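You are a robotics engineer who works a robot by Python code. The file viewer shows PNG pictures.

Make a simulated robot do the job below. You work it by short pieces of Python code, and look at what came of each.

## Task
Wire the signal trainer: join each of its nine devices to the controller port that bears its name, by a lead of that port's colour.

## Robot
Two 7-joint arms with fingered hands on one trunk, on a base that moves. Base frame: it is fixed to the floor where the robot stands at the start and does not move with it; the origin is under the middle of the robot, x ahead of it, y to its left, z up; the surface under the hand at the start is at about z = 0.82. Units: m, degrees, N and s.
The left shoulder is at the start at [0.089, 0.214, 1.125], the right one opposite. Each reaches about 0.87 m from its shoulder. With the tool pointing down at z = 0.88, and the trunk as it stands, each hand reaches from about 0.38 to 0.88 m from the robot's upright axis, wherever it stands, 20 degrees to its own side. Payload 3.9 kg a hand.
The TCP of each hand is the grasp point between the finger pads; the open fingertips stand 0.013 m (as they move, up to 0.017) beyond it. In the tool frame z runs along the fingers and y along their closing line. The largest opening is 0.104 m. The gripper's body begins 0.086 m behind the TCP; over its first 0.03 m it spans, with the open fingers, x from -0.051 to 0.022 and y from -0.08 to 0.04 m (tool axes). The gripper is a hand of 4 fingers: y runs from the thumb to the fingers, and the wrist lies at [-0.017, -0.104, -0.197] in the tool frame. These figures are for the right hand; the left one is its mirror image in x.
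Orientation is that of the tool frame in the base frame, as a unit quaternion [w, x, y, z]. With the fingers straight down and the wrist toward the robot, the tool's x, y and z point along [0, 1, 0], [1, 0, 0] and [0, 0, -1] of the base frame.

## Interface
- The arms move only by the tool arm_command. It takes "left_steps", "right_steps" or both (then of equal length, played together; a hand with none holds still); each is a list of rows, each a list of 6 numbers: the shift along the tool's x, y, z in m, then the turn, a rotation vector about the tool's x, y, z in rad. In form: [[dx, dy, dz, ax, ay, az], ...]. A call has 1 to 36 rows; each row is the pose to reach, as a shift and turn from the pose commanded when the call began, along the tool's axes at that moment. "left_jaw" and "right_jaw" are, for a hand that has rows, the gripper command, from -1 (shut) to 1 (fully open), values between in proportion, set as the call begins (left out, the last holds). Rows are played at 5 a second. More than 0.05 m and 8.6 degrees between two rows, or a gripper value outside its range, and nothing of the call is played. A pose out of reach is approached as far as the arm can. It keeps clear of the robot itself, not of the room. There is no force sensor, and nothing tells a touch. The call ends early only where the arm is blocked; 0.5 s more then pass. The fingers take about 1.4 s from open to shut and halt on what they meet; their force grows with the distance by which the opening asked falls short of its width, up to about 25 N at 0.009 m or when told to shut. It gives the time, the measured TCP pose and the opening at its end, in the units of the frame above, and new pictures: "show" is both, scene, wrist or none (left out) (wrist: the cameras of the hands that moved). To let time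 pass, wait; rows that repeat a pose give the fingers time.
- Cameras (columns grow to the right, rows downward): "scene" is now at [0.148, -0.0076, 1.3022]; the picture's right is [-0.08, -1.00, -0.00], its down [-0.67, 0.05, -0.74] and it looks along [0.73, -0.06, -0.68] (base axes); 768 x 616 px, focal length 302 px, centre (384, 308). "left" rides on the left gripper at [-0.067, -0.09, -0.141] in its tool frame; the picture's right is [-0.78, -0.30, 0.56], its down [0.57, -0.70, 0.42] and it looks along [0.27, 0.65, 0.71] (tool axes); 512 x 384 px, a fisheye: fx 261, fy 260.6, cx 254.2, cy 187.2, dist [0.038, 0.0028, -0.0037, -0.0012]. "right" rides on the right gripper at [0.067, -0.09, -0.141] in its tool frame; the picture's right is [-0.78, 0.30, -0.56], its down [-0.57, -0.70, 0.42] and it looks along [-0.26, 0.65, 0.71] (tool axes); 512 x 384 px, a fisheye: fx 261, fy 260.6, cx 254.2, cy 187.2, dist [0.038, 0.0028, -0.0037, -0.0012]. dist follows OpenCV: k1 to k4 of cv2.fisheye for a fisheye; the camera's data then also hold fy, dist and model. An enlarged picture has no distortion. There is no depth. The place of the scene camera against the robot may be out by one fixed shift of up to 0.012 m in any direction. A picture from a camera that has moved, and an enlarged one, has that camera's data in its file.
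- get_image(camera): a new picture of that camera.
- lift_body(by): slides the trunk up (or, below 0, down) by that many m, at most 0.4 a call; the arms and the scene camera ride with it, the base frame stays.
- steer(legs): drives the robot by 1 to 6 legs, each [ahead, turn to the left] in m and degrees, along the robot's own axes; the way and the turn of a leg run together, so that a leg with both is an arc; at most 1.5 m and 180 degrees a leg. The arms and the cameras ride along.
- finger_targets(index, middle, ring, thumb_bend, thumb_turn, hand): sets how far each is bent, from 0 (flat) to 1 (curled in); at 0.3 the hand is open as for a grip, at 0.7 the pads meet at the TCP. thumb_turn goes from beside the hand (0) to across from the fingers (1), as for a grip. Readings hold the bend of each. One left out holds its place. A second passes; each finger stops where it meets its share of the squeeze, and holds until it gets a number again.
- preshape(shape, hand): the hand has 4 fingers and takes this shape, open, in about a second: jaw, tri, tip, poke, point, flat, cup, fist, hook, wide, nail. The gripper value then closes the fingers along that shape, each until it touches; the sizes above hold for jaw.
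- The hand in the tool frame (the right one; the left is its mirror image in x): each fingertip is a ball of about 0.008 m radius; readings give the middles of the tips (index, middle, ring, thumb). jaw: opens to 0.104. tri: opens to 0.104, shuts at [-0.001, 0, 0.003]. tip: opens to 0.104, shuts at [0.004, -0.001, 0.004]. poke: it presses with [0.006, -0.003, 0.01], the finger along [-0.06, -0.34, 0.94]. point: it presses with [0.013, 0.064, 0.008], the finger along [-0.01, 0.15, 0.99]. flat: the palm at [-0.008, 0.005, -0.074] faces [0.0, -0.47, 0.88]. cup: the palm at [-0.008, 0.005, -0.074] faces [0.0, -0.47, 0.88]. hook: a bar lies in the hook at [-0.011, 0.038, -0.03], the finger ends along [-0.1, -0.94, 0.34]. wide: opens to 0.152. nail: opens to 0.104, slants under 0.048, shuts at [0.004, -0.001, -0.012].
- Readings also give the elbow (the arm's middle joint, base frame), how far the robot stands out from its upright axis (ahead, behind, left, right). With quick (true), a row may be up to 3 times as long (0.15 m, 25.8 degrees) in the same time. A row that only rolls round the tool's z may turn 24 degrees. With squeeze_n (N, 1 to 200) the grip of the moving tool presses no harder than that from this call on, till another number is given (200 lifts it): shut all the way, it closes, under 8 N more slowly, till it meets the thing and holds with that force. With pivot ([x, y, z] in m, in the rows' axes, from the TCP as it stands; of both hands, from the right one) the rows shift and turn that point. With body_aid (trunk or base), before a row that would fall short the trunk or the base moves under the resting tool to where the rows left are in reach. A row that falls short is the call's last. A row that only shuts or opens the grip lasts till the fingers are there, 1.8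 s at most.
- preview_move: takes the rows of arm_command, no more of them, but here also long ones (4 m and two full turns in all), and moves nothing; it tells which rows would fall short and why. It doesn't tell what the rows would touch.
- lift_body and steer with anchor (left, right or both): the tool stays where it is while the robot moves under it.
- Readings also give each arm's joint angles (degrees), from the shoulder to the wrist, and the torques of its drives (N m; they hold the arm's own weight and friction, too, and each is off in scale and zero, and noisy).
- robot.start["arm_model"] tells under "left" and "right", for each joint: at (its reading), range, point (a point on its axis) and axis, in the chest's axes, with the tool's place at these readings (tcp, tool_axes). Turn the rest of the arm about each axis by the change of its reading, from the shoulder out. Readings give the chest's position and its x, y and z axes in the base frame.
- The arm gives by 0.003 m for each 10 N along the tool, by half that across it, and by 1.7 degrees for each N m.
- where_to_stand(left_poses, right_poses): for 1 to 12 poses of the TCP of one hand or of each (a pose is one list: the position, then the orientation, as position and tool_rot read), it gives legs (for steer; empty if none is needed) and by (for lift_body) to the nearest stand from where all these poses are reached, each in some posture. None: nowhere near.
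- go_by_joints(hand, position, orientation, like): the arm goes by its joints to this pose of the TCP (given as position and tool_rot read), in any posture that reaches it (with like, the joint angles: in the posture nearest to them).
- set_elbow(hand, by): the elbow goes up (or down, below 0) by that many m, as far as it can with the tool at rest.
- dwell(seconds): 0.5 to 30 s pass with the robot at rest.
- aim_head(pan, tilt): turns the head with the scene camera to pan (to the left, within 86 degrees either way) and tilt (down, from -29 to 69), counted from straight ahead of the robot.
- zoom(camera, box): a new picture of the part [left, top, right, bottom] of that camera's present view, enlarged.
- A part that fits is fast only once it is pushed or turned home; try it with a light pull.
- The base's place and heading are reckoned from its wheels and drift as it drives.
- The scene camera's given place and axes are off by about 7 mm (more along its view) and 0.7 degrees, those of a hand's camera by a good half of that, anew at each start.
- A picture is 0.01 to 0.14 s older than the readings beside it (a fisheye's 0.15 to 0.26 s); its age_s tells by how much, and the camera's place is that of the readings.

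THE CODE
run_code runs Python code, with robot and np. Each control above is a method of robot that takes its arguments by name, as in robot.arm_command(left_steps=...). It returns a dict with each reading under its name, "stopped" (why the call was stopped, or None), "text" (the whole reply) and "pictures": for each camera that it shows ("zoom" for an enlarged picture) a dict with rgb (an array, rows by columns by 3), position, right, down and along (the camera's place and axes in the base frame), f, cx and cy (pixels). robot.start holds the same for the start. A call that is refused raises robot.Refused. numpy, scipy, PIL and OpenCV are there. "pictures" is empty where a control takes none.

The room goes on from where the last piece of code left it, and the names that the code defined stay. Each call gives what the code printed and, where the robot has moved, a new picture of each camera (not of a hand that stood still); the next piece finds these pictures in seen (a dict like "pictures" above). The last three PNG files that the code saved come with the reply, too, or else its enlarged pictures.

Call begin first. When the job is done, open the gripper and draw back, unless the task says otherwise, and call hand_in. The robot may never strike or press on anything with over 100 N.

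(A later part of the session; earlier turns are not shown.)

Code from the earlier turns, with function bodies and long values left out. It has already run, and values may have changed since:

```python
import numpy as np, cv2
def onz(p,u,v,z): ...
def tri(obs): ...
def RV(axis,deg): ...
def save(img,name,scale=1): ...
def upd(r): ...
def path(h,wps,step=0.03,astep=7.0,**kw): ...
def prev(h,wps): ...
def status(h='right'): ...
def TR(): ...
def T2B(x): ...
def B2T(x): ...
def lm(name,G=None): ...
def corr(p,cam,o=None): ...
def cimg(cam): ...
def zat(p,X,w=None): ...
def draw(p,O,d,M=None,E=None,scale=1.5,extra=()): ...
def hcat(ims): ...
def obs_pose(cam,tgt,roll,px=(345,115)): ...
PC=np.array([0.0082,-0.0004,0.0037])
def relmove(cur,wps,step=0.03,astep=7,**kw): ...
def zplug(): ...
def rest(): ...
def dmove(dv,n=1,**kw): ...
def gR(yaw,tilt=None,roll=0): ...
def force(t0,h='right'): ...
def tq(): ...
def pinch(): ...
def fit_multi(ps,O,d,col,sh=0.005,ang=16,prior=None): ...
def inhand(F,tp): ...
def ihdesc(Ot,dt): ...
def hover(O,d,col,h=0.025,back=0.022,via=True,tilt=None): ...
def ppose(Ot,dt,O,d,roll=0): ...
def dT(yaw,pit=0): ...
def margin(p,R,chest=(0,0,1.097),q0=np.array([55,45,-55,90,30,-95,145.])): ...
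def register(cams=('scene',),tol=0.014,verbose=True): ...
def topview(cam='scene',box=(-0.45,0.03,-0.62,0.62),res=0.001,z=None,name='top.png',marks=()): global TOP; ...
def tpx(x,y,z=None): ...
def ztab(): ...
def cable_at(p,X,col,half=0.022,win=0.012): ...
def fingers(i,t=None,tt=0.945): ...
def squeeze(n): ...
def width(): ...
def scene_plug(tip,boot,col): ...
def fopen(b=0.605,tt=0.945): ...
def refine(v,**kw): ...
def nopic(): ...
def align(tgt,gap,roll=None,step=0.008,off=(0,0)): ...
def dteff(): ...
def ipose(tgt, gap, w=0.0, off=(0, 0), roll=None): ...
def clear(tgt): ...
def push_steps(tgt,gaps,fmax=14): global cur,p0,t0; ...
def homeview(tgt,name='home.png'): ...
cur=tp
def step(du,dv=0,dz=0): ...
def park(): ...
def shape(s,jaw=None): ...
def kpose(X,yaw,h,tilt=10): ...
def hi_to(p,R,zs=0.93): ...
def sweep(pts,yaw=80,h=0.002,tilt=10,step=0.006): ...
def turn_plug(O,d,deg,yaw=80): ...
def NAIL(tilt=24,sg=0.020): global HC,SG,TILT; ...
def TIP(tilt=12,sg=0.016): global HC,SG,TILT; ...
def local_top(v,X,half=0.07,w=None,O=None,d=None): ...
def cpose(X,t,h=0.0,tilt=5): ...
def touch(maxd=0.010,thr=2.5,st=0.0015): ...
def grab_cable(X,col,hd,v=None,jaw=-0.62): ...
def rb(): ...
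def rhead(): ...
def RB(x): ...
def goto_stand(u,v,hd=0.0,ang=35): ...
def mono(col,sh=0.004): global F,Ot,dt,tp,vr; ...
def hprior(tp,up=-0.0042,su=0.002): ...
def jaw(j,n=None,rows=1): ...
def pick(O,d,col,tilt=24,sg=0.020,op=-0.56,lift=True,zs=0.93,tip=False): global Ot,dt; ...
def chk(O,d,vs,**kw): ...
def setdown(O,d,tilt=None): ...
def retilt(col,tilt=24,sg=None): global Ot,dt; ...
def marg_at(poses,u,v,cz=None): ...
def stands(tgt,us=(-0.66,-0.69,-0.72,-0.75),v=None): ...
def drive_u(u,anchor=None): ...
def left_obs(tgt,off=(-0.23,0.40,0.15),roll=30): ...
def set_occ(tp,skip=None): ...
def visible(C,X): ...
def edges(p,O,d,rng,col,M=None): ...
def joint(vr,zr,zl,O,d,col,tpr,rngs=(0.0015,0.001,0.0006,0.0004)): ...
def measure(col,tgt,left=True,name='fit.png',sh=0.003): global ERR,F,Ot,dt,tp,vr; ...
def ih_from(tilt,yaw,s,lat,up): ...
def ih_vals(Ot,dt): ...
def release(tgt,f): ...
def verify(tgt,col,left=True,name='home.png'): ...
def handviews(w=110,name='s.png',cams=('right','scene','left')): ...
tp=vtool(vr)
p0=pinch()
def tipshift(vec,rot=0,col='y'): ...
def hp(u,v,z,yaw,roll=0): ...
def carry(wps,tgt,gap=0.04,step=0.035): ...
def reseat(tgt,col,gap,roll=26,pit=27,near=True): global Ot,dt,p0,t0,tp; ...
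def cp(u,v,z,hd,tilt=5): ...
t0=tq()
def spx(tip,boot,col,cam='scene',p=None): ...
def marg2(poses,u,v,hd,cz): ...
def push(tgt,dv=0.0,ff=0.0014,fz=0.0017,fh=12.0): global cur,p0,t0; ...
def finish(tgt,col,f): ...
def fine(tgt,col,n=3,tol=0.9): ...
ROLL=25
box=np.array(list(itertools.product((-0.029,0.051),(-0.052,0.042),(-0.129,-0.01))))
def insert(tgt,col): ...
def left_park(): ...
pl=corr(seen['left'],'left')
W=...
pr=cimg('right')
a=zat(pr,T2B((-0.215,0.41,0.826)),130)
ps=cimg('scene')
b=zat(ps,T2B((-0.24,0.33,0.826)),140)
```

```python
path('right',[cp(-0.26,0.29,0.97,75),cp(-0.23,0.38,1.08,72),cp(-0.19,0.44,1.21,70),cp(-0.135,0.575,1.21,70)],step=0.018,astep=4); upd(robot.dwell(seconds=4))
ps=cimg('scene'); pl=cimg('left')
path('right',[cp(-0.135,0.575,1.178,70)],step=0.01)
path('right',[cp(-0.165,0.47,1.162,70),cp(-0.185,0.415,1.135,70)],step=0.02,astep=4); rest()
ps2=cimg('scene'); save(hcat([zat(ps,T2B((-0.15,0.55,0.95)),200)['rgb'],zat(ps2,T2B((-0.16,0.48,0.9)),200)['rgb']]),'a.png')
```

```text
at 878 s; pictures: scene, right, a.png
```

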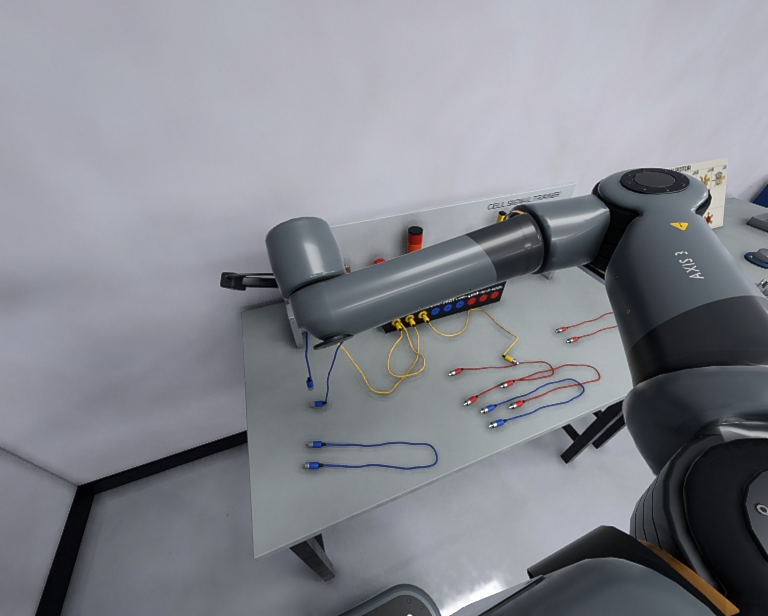

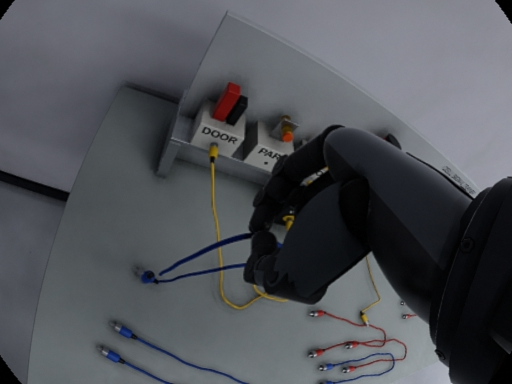

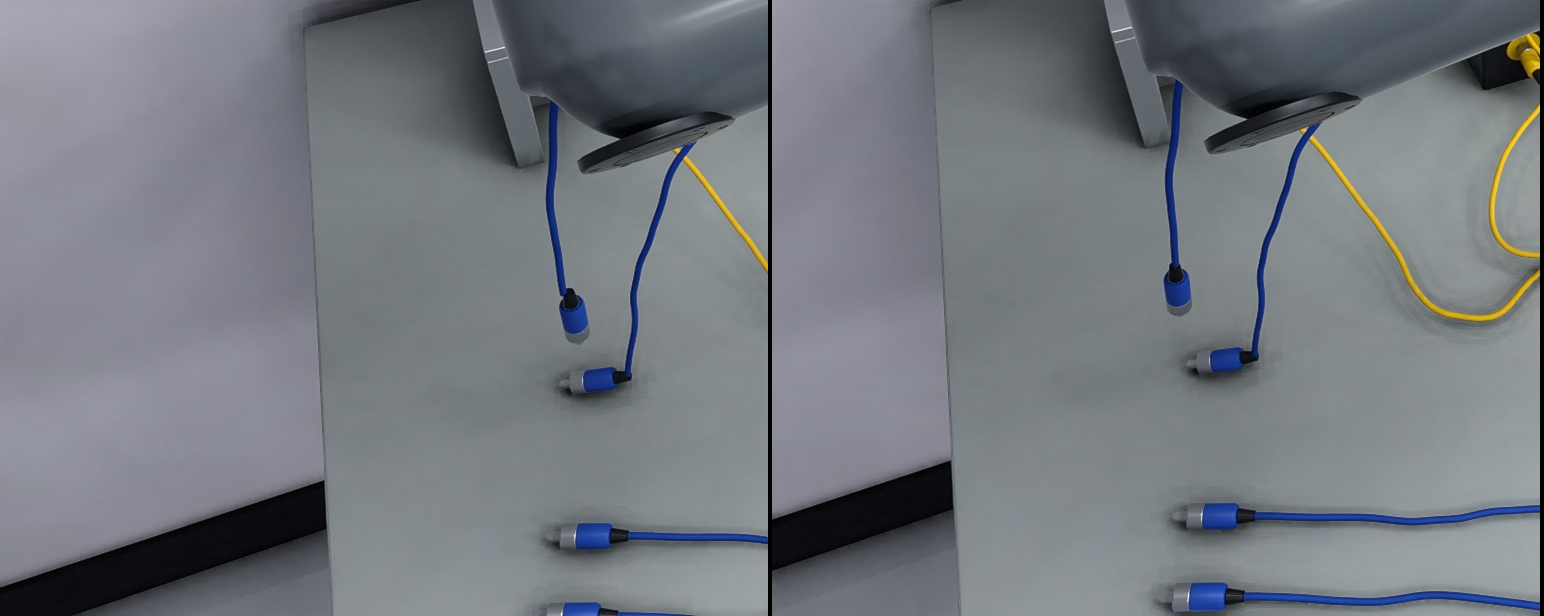

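```python
path('right',[cp(-0.225,0.345,1.065,75),cp(-0.232,0.325,1.036,78),cp(-0.243,0.265,1.012,80),cp(-0.25,0.225,0.965,82)],step=0.016,astep=4); rest()
ps2=cimg('scene'); save(zat(ps2,T2B((-0.2,0.36,0.86)),170)['rgb'],'a.png')
```

```text
at 885 s; pictures: scene, right, a.png
```

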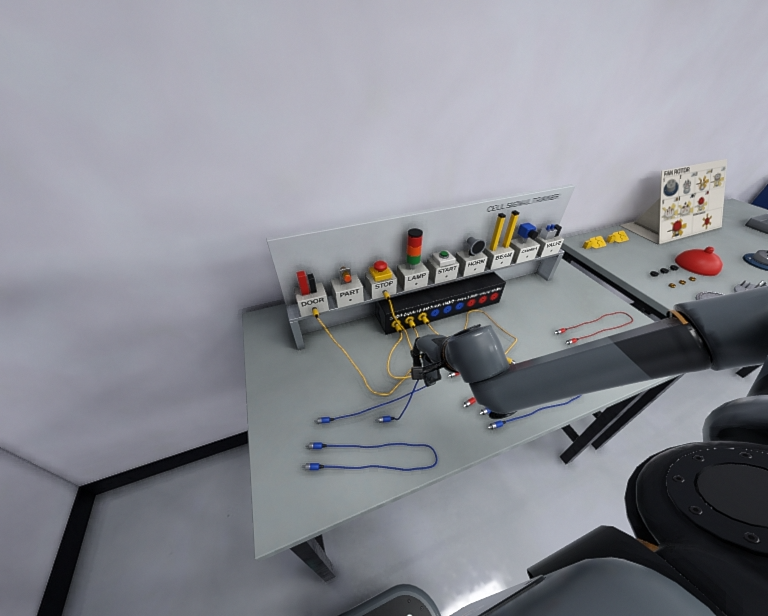

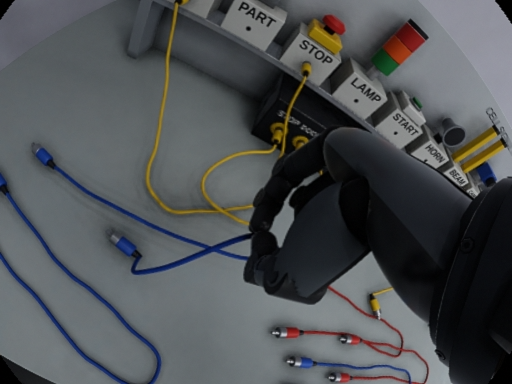

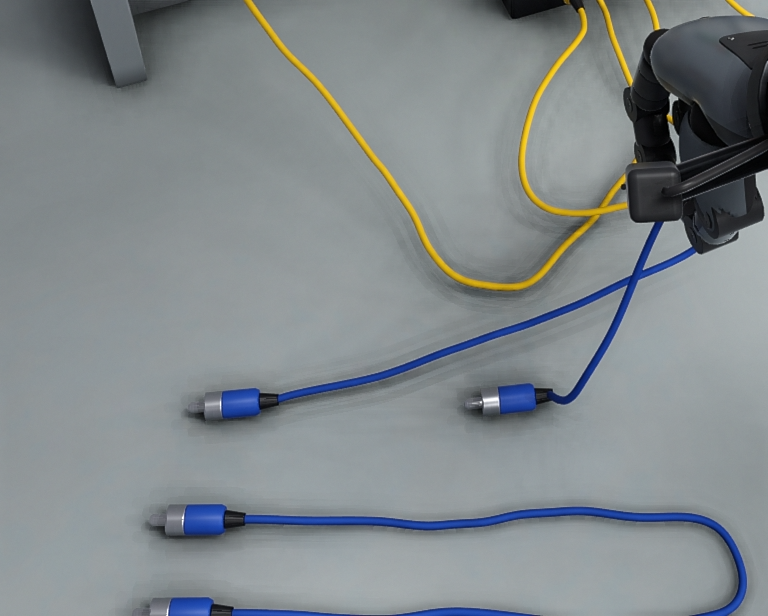

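```python
path('right',[cp(-0.25,0.185,0.91,82),cp(-0.25,0.165,0.862,82)],step=0.012,astep=4); jaw(0.3); rest(); dmove([0,0,0.04],4); rest()
ps2=cimg('scene'); save(zat(ps2,T2B((-0.22,0.30,0.83)),190)['rgb'],'a.png')
```

```text
at 891 s; pictures: scene, right, a.png
```

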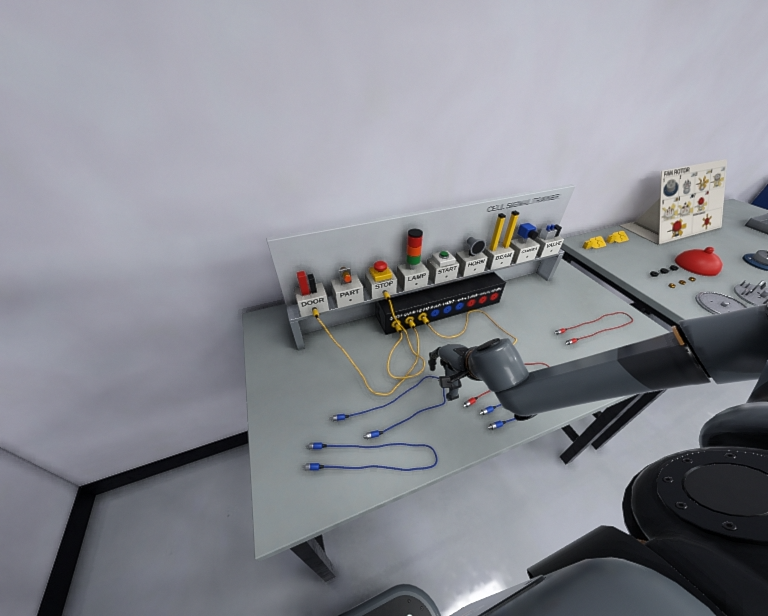

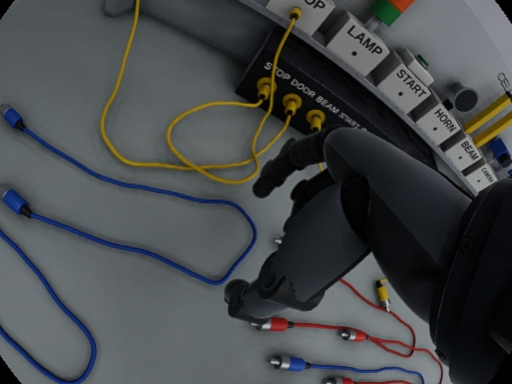

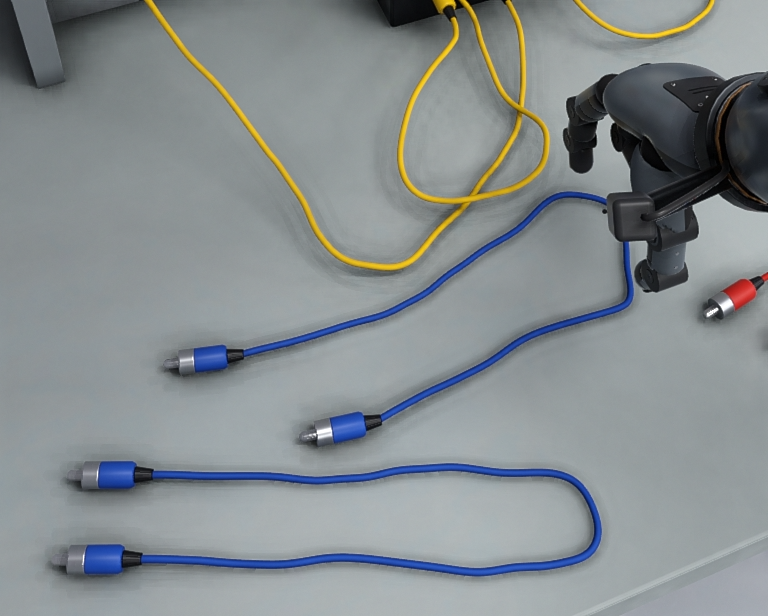

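```python
dmove([0,0,0.08],3); O,d,z,vs=spx((331,418),(348,416),'b'); NAIL(); chk(O,d,vs)
upd(robot.lift_body(by=-0.19,anchor='right')); rest(); status()
ok=pick(O,d,'b'); print(ok)
```

```text
plug [-0.2078  0.4249  0.8259] (76.8, -0.4) 79 83 94
right p [0.6541, -0.0222, 0.9763] q [-0.023, 0.838, 0.545, 0.036] w 0.0675 J [64.0, 114.7, -89.6, 142.8, 42.4, -39.5, 81.3] elbow [0.2293, -0.088, 1.3078] chest [0.2861, 0.4108, 1.2065]
hover e [-0.2  0.1  0.5  0.1  1.6 -0.9] 8 plug [-0.2078  0.425   0.8256] (76.9, -0.2) 73 80 87 moved [ 0.   0.1 -0.4]
touch [-0.2111  0.4058  0.8293] [-0.6 -0.3 -3.1] above axis 3.4
shut 28.7
inhand tilt 23.6 yaw -11.1 s 19.5 lat -2.9 up -2.5 60 65 [60] w 23.8 
True
at 907 s; pictures: scene, right, left, chk.png, pick.png
```

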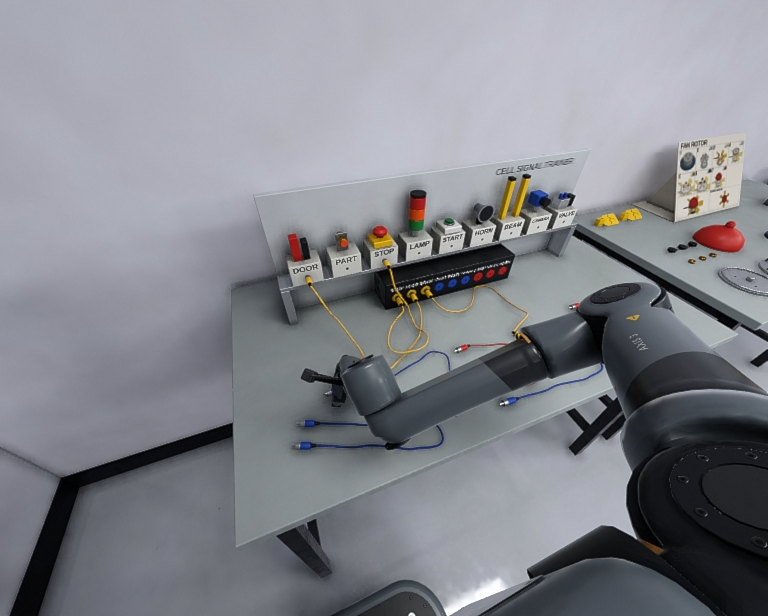

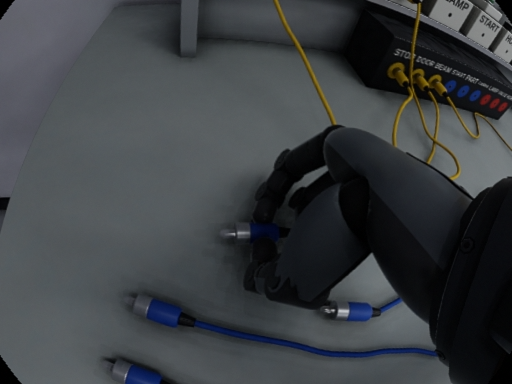

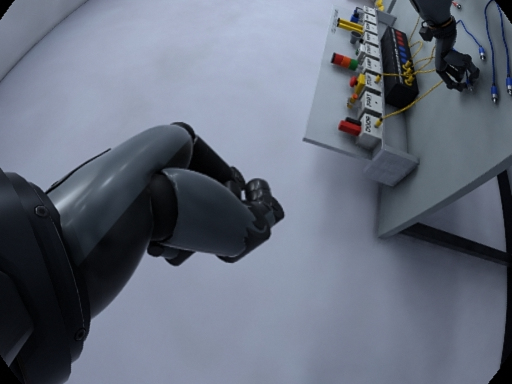

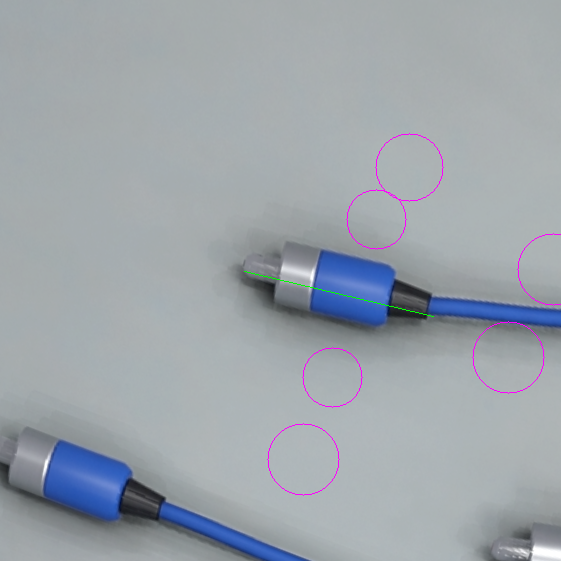

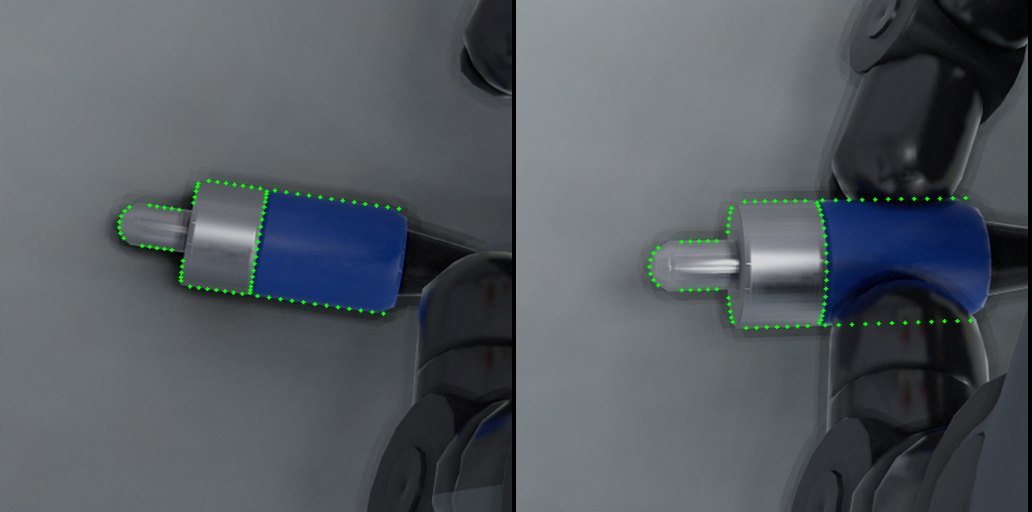

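```python
path('right',[hp(-0.21,0.40,0.95,75)],step=0.025); upd(robot.lift_body(by=-0.09,anchor='right')); rest()
def lbox(tgt,off,roll):
    pp,RR=obs_pose(T2B(lm(tgt)+np.array(off)),T2B(lm(tgt)+[-0.02,0,0]),roll); P=np.array([B2T(pp+RR@b) for b in box]); print('left box',P.min(0).round(3),P.max(0).round(3),'tcp',B2T(pp).round(3))
tgt='p:START'; MINP=24; lbox(tgt,(-0.24,0.39,0.17),45)
carry([hp(-0.21,0.22,1.0,50,10),hp(-0.15,0.04,0.93,8,22)],tgt)
left_obs(tgt,off=(-0.24,0.39,0.17),roll=45); rest(); measure('b',tgt); clear(tgt)
```

```text
left box [-0.199  0.3    0.972] [-0.048  0.438  1.14 ] tcp [-0.084  0.347  1.002]
w 22.5
tilt 21.3 yaw -9.9 s 19.5 lat -2.6 up -4.0 | R (55, 63) L (21, 28) lm 3 3 e [ 0.4 -1.   0.5] k 0.2% | tip [-39.51  -0.71  -2.31] dir (-2.1, 2.0)
cam at home [0.0198 0.0381 1.0276] ik (array([ 69.285 ,  60.1971, -73.6206,  62.5674,  78.7599, -79.2609, 142.3316]), np.float64(4.142687713027032e-06))
at 922 s; pictures: scene, right, left, fit.png
```

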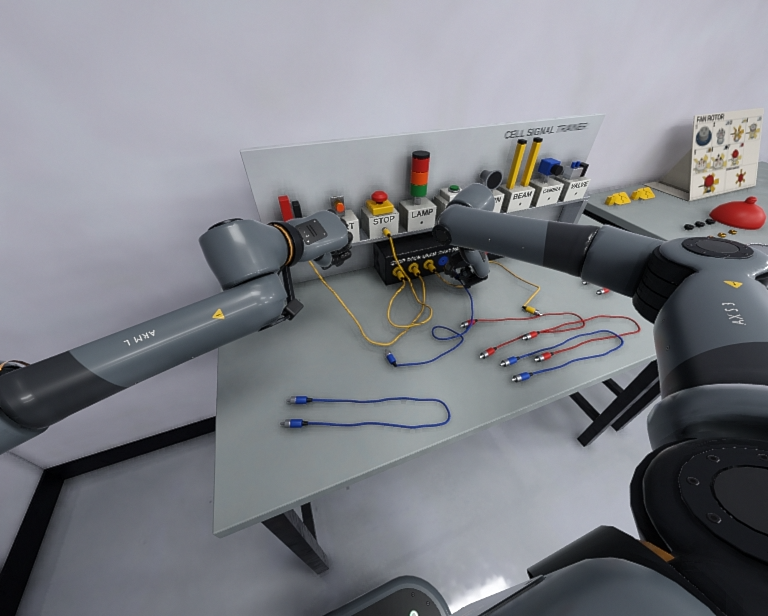

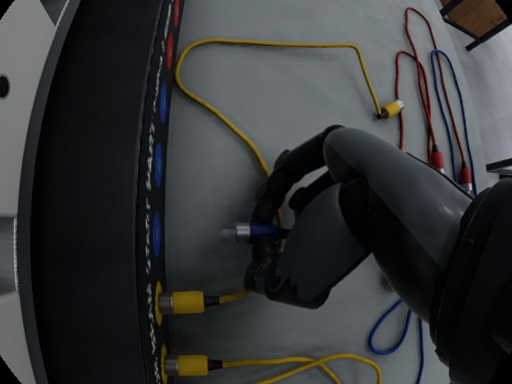

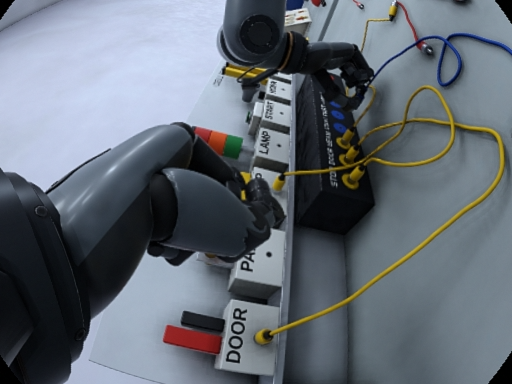

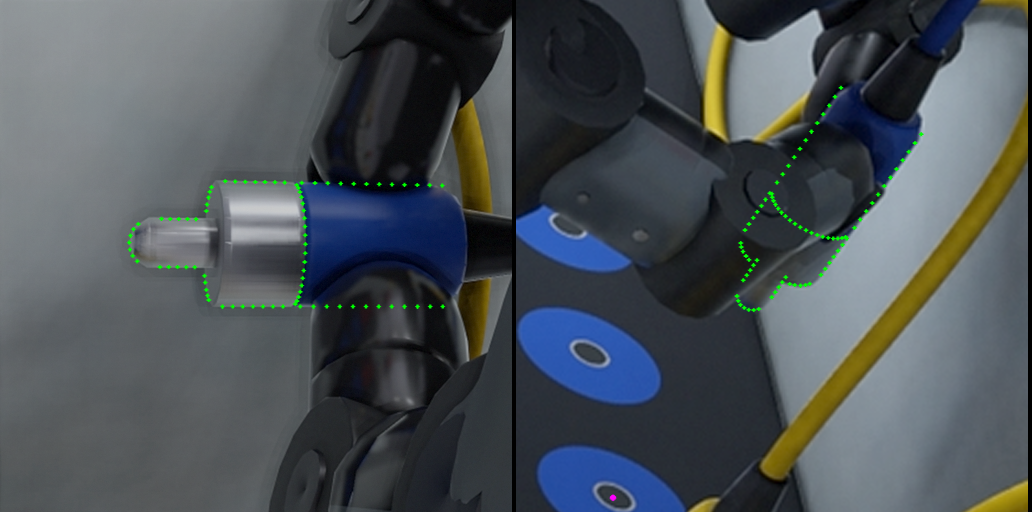

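```python
MINP=25.5; lbox(tgt,(-0.205,0.41,0.145),48); left_obs(tgt,off=(-0.205,0.41,0.145),roll=48); rest(); measure('b',tgt,name=None); print(fine(tgt,'b'))
```

```text
left box [-0.169  0.307  0.957] [-0.028  0.45   1.124] tcp [-0.058  0.35   0.99 ]
tilt 21.1 yaw -10.0 s 19.5 lat -2.8 up -3.8 | R (54, 63) L (27, 35) lm 3 6 e [ 0.3 -1.2  0.8] k 0.0% | tip [-39.51  -0.87  -2.17] dir (-2.1, 2.1)
tilt 21.3 yaw -9.8 s 19.5 lat -2.8 up -3.8 | R (58, 66) L (29, 31) lm 0 3 e [ 1.2 -0.8 -0.4] k 0.2% | tip [-2.68  0.97 -0.39] dir (-2.1, 3.7)
tilt 21.2 yaw -9.8 s 19.5 lat -2.8 up -3.8 | R (57, 65) L (29, 33) lm 0 4 e [ 0.3 -0.7 -1.3] k 0.1% | tip [-2.76  0.49  0.43] dir (-1.6, 3.8)
True
at 927 s; pictures: scene, right, left, fit.png
```

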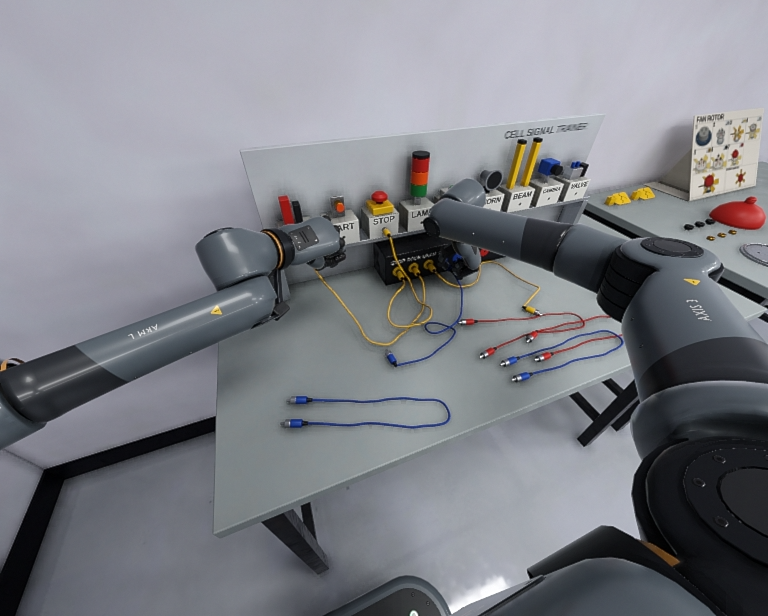

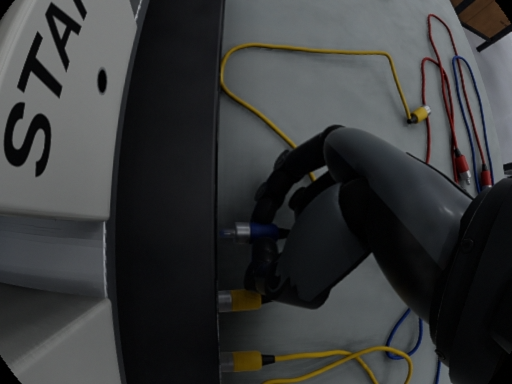

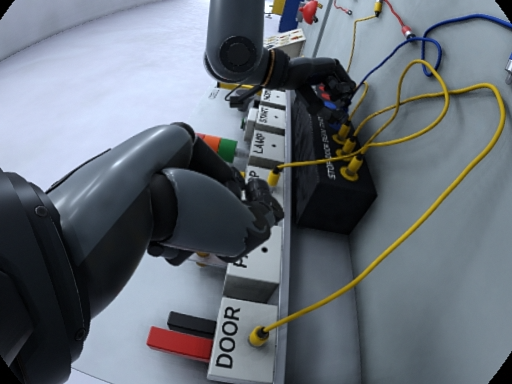

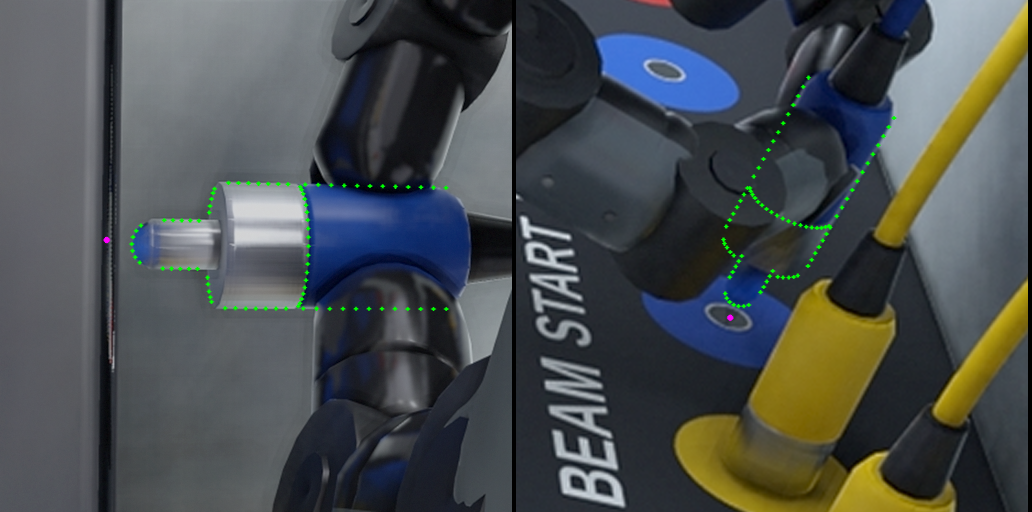

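```python
insert(tgt,'b')
```

```text
0.5:-1.2(3,0,-2) -1.5:1.4(3,-1,-3) -3.5:2.0(5,0,0) -5.5:3.6(6,-2,1) -7.5:1.7(8,-1,1) -9.5:3.3(9,-2,1) -11.5:4.9(9,-2,2) -13.5:7.5(11,-3,2) -15.5:8.5(11,-3,2) -17.0:10.4(11,-3,3) -18.3:10.7(13,-3,1) -19.6:11.9(14,-2,2) -20.9:13.1(14,-3,2)
F [13.1  1.9  5.2]
LOST? 4 [12]
NOT HOME
at 935 s; pictures: scene, right, fit.png, home.png
```

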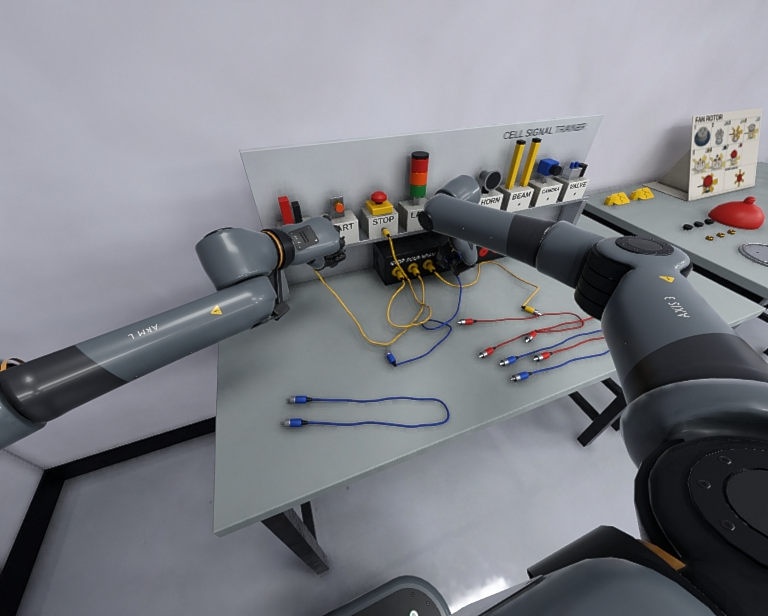

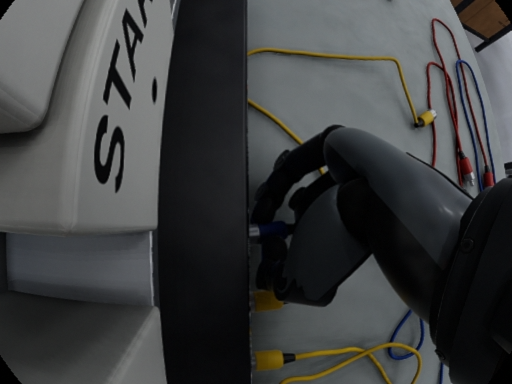

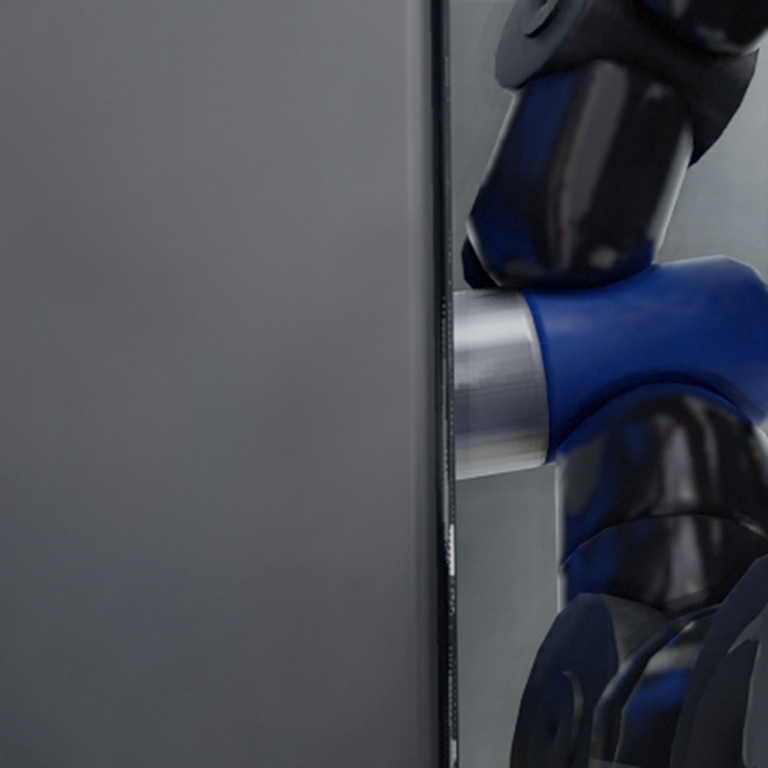

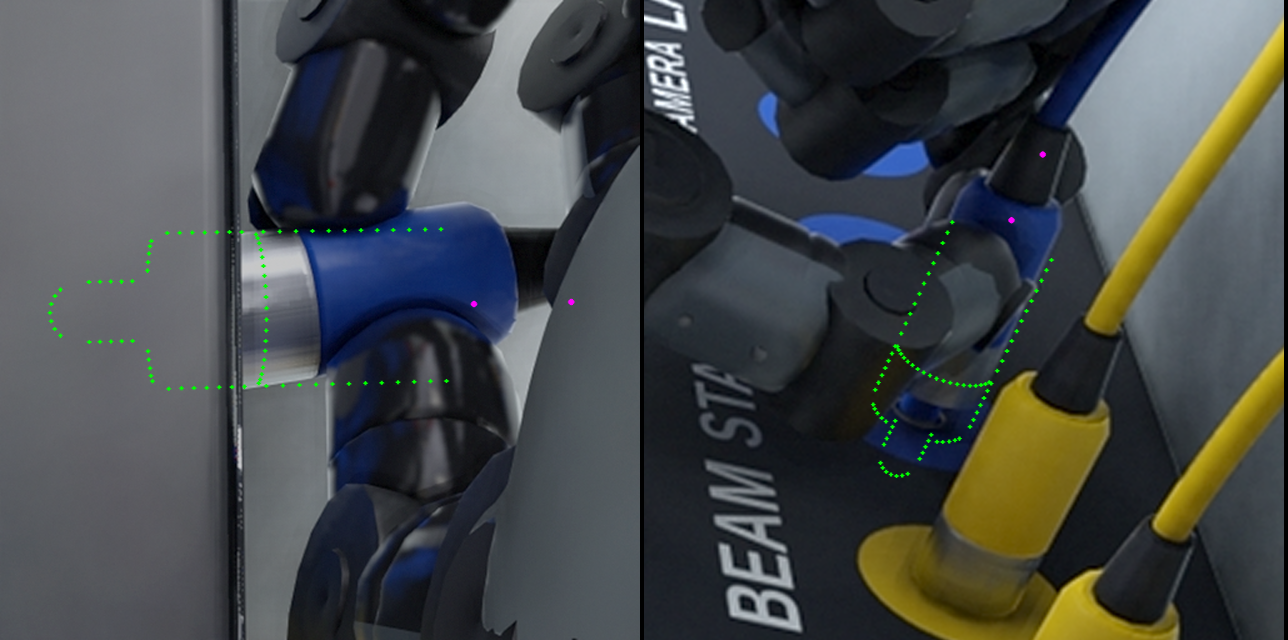

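```python
step(-4,0.5,0); step(0,1.5,-0.3); step(0,1.0,0)
for k in range(7):
    f=step(1.5,0.15,0)
    if f[0]>13: break
rest(); homeview(tgt)
```

```text
(-4, 0.5, 0) [14.1 -2.3  2.4] F [5.8 2.7 4.4] w 23.6 q [-0.186, 0.884, -0.381, 0.196] 
(0, 1.5, -0.3) [13.9 -1.9  2.6] F [7.6 3.1 4. ] w 23.6 q [-0.189, 0.882, -0.384, 0.197] 
(0, 1.0, 0) [14.8 -1.4  1.8] F [4.5 4.1 4. ] w 23.6 q [-0.188, 0.882, -0.385, 0.198] 
(1.5, 0.15, 0) [15.  -1.3  1.7] F [7.  4.2 3.9] w 23.8 q [-0.189, 0.882, -0.385, 0.196] 
(1.5, 0.15, 0) [16.8 -1.1  0.5] F [5.6 4.4 3.8] w 23.8 q [-0.188, 0.882, -0.386, 0.197] 
(1.5, 0.15, 0) [17.  -0.9  0.6] F [7.2 4.6 4.1] w 23.8 q [-0.189, 0.881, -0.386, 0.196] 
(1.5, 0.15, 0) [17.2 -1.   0.6] F [9.8 3.8 4.1] w 23.8 q [-0.19, 0.882, -0.385, 0.196] 
(1.5, 0.15, 0) [18.1  0.1  1.5] F [11.8  4.2  6.1] w 23.8 q [-0.189, 0.881, -0.386, 0.197] 
(1.5, 0.15, 0) [19.2 -0.8  2.3] F [14.1  3.6  5.7] w 23.2 q [-0.189, 0.881, -0.387, 0.196]
at 940 s; pictures: scene, right, home.png
```

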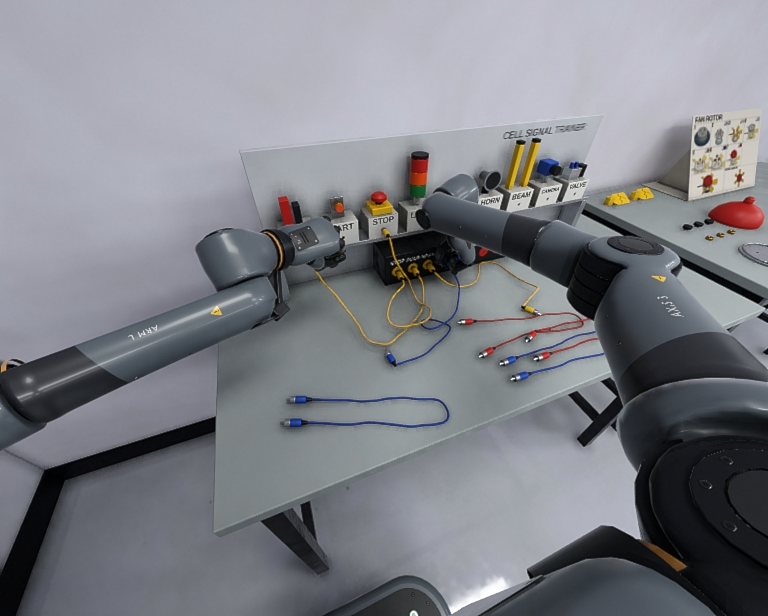

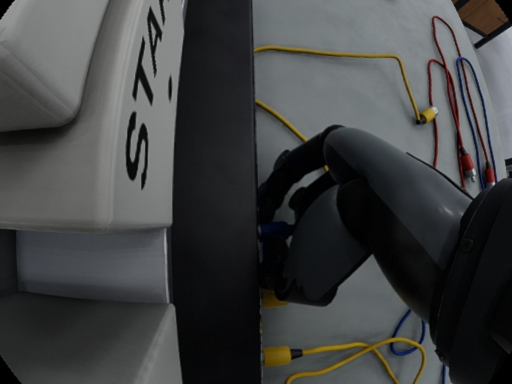

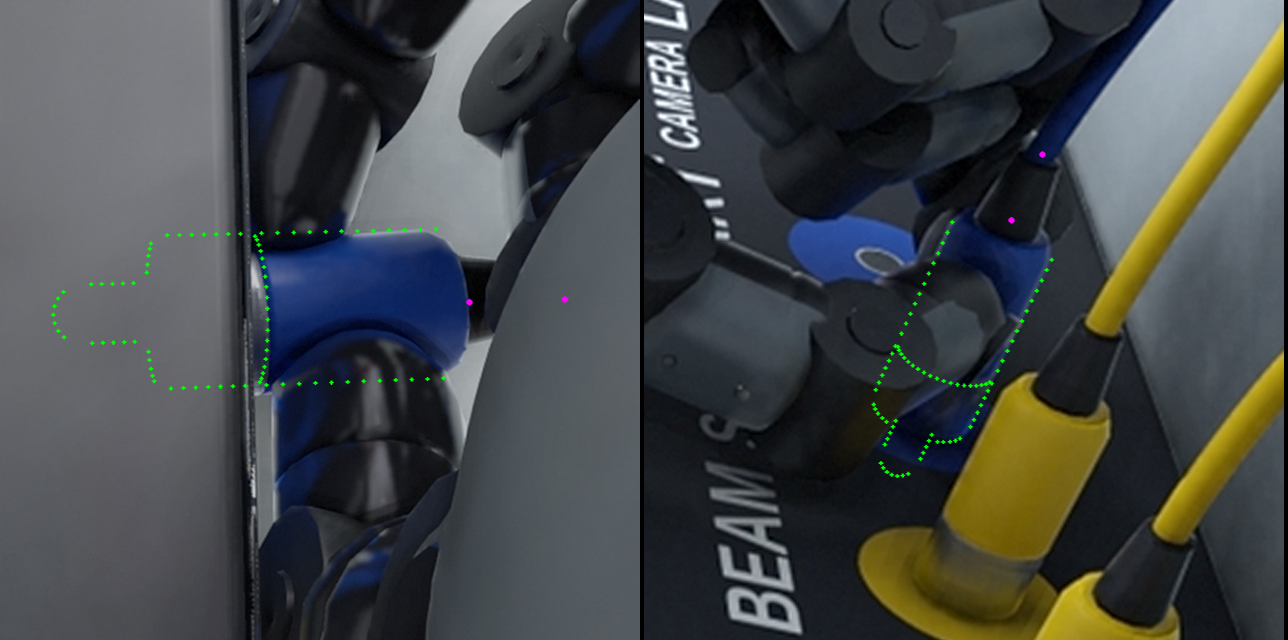

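```python
release(tgt,f); verify(tgt,'b')
def push(tgt,dv=0.0,ff=0.0022,fz=0.0014,fh=12.5):
    global cur,t0,p0
    cur=tp; rest(); t0=tq(); p0=pinch(); c0=B2T(tp[0]+tp[1]@PC); log=[]; home=False; fb=np.zeros(2); es=[]; bias=np.zeros(2)
    for g in [0.5,-1.5,-3.5,-5.5,-7.5,-9.5,-11.5,-13.5,-15.5,-17,-18.3,-19.6,-20.9,-22,-23.2]:
        w=float(np.clip(-g/6,0,1)); k=float(np.clip((-g-2.5)/7,0,1)); nx=ipose(tgt,g/1000,w,off=(dv+ff*k+fb[0],fz*k+fb[1])); r=relmove(cur,[nx],step=0.004); cur=nx
        idl=ipose(tgt,g/1000,w,off=(dv,0)); e=(pinch()-p0)-(B2T(idl[0]+idl[1]@PC)-c0)
        if g>-2: es.append(e[1:]); bias=np.sum(es,0)/3
        elif g<-5: fb=np.clip(fb-0.35*(e[1:]-bias),-0.002,0.002)
        f=TR().T@force(t0); m=(pinch()-p0)*1000; log.append('%.1f:%.1f(%.0f|%.1f,%.1f)'%(g,f[0],m[0],*(e[1:]*1000)))
        if r['stopped']: break
        if f[0]>fh-2 and g>-8: print('EARLY FORCE'); break
        if f[0]>fh: home=True; break
    print(' '.join(log)); print('F',f.round(1),'fb',(fb*1000).round(1)); return home,f
def insert(tgt,col):
    global f
    home,f=push(tgt); rest(); homeview(tgt)
```

```text
eased [2.3 6.6 2.7]
VERIFY p:START [ 0.03 -0.1  -0.27] (-0.1, 1.4) 96 108
at 945 s; pictures: scene, right, home.png
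```

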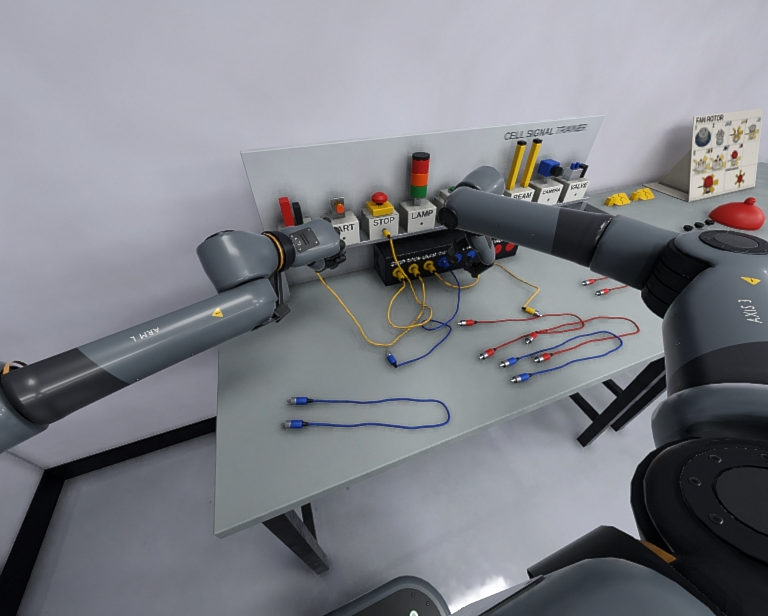

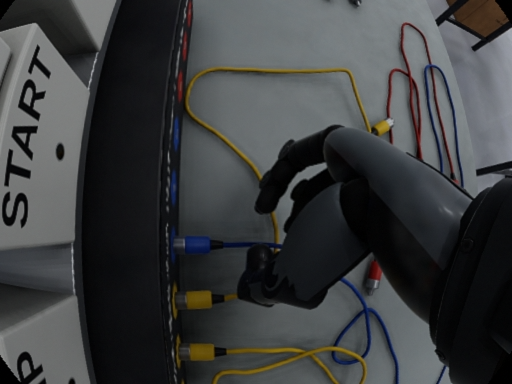

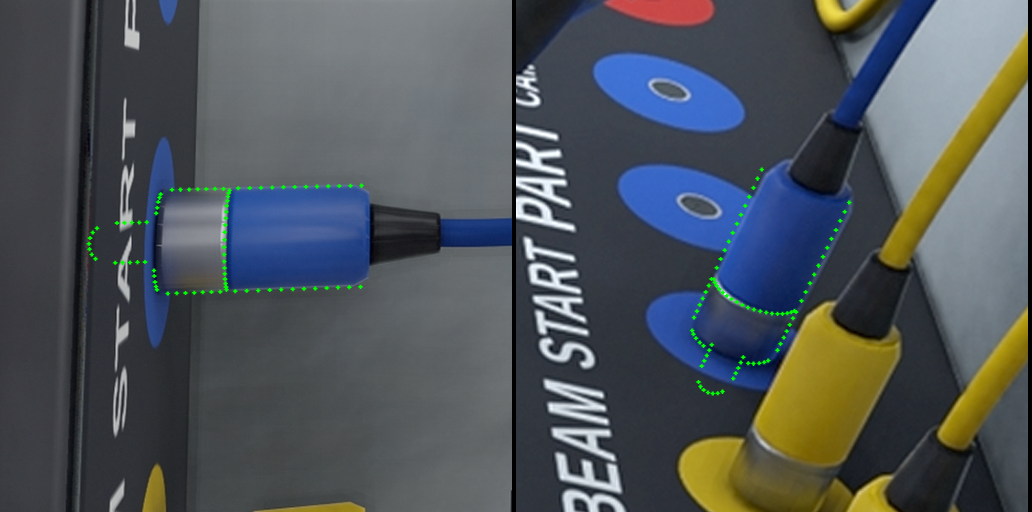

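```python
def release(tgt,f):
    k=min(1,max(0,f[0])/13); dmove(TR()@np.array([-0.0058,-0.002,-0.0008])*k,2); print('eased',(TR().T@force(t0)).round(1))
    jaw(-0.56); up=RV(dT(0),ROLL)@np.array([0,0,1.]); dmove(up*0.02-dT(0)*0.008,4); dmove(up*0.015-dT(0)*0.045,4); rest()
dmove(-dT(0)*0.03+[0,0,0.04],3); left_park(); park(); topview(box=(-0.42,0.03,-0.42,0.58),res=0.0008)
```

```text
at 954 s; pictures: scene, right, left, top.png
```

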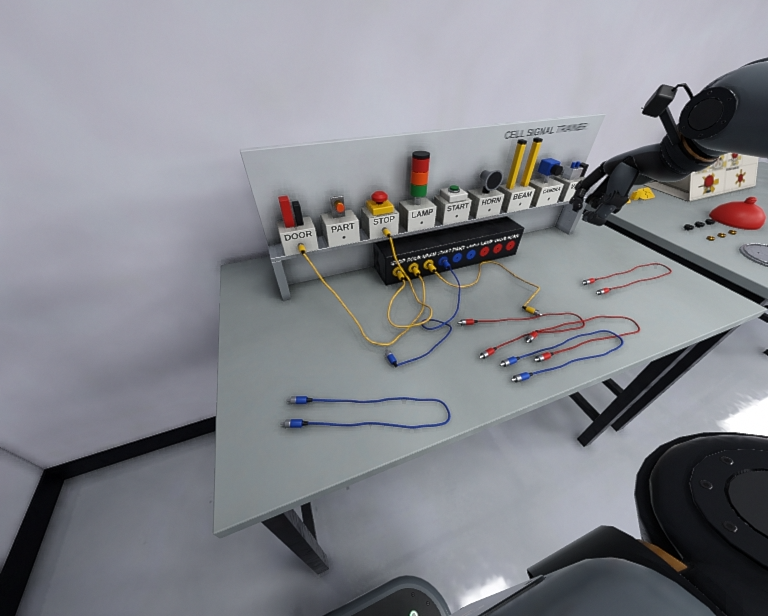

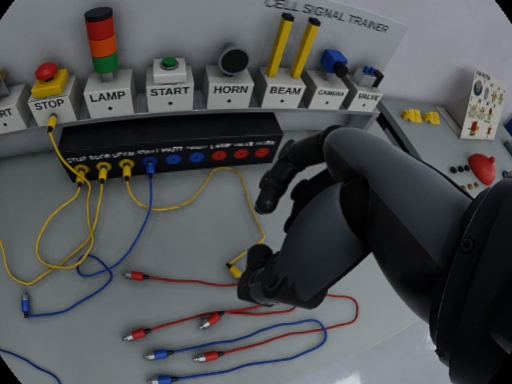

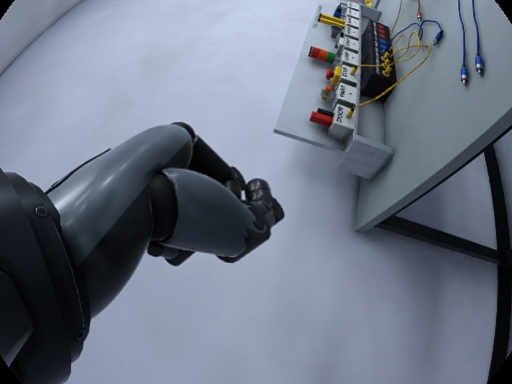

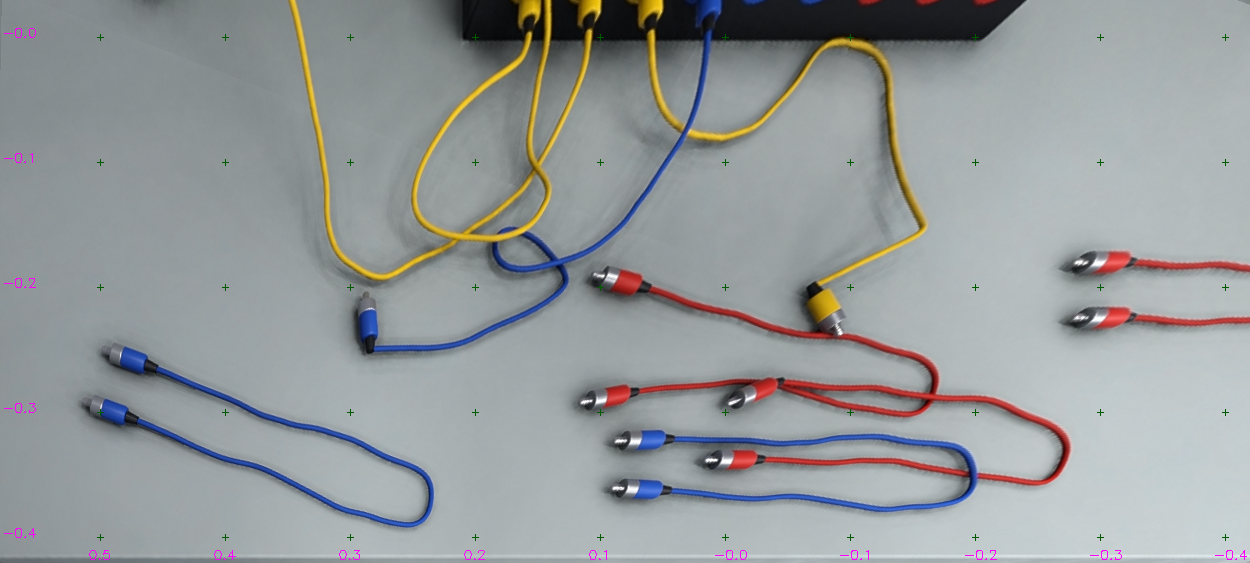

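```python
O,d,z,vs=scene_plug((103,351),(157,370),'b')
ok=pick(O,d,'b',tilt=12,sg=0.016,tip=True,lift=False); print(ok,width())
if ok: O,d=tipshift((0.048,-0.018),-6,'b')
```

```text
scene plug [-0.2537  0.4901  0.8259] (69.7, -0.2) 81 83 92
right hand would fall short: row 2, 3, 4, 5 (row 2: joint 2, 4 at its end (1 is at the shoulder); short by 0.076 m and 2.0 degrees; another posture of the arm reaches the last pose; with body_aid the robot looks for a place from which the rows are in reach)
right fingertips at the last pose, as now 
Traceback (most recent call last):
  File "code155", line 2, in <module>
    ok=pick(O,d,'b',tilt=12,sg=0.016,tip=True,lift=False); print(ok,width())
RuntimeError: reach
at 954 s; pictures: scene, 2509_zoom.png, 2510_zoom.png, 2511_zoom.png
```

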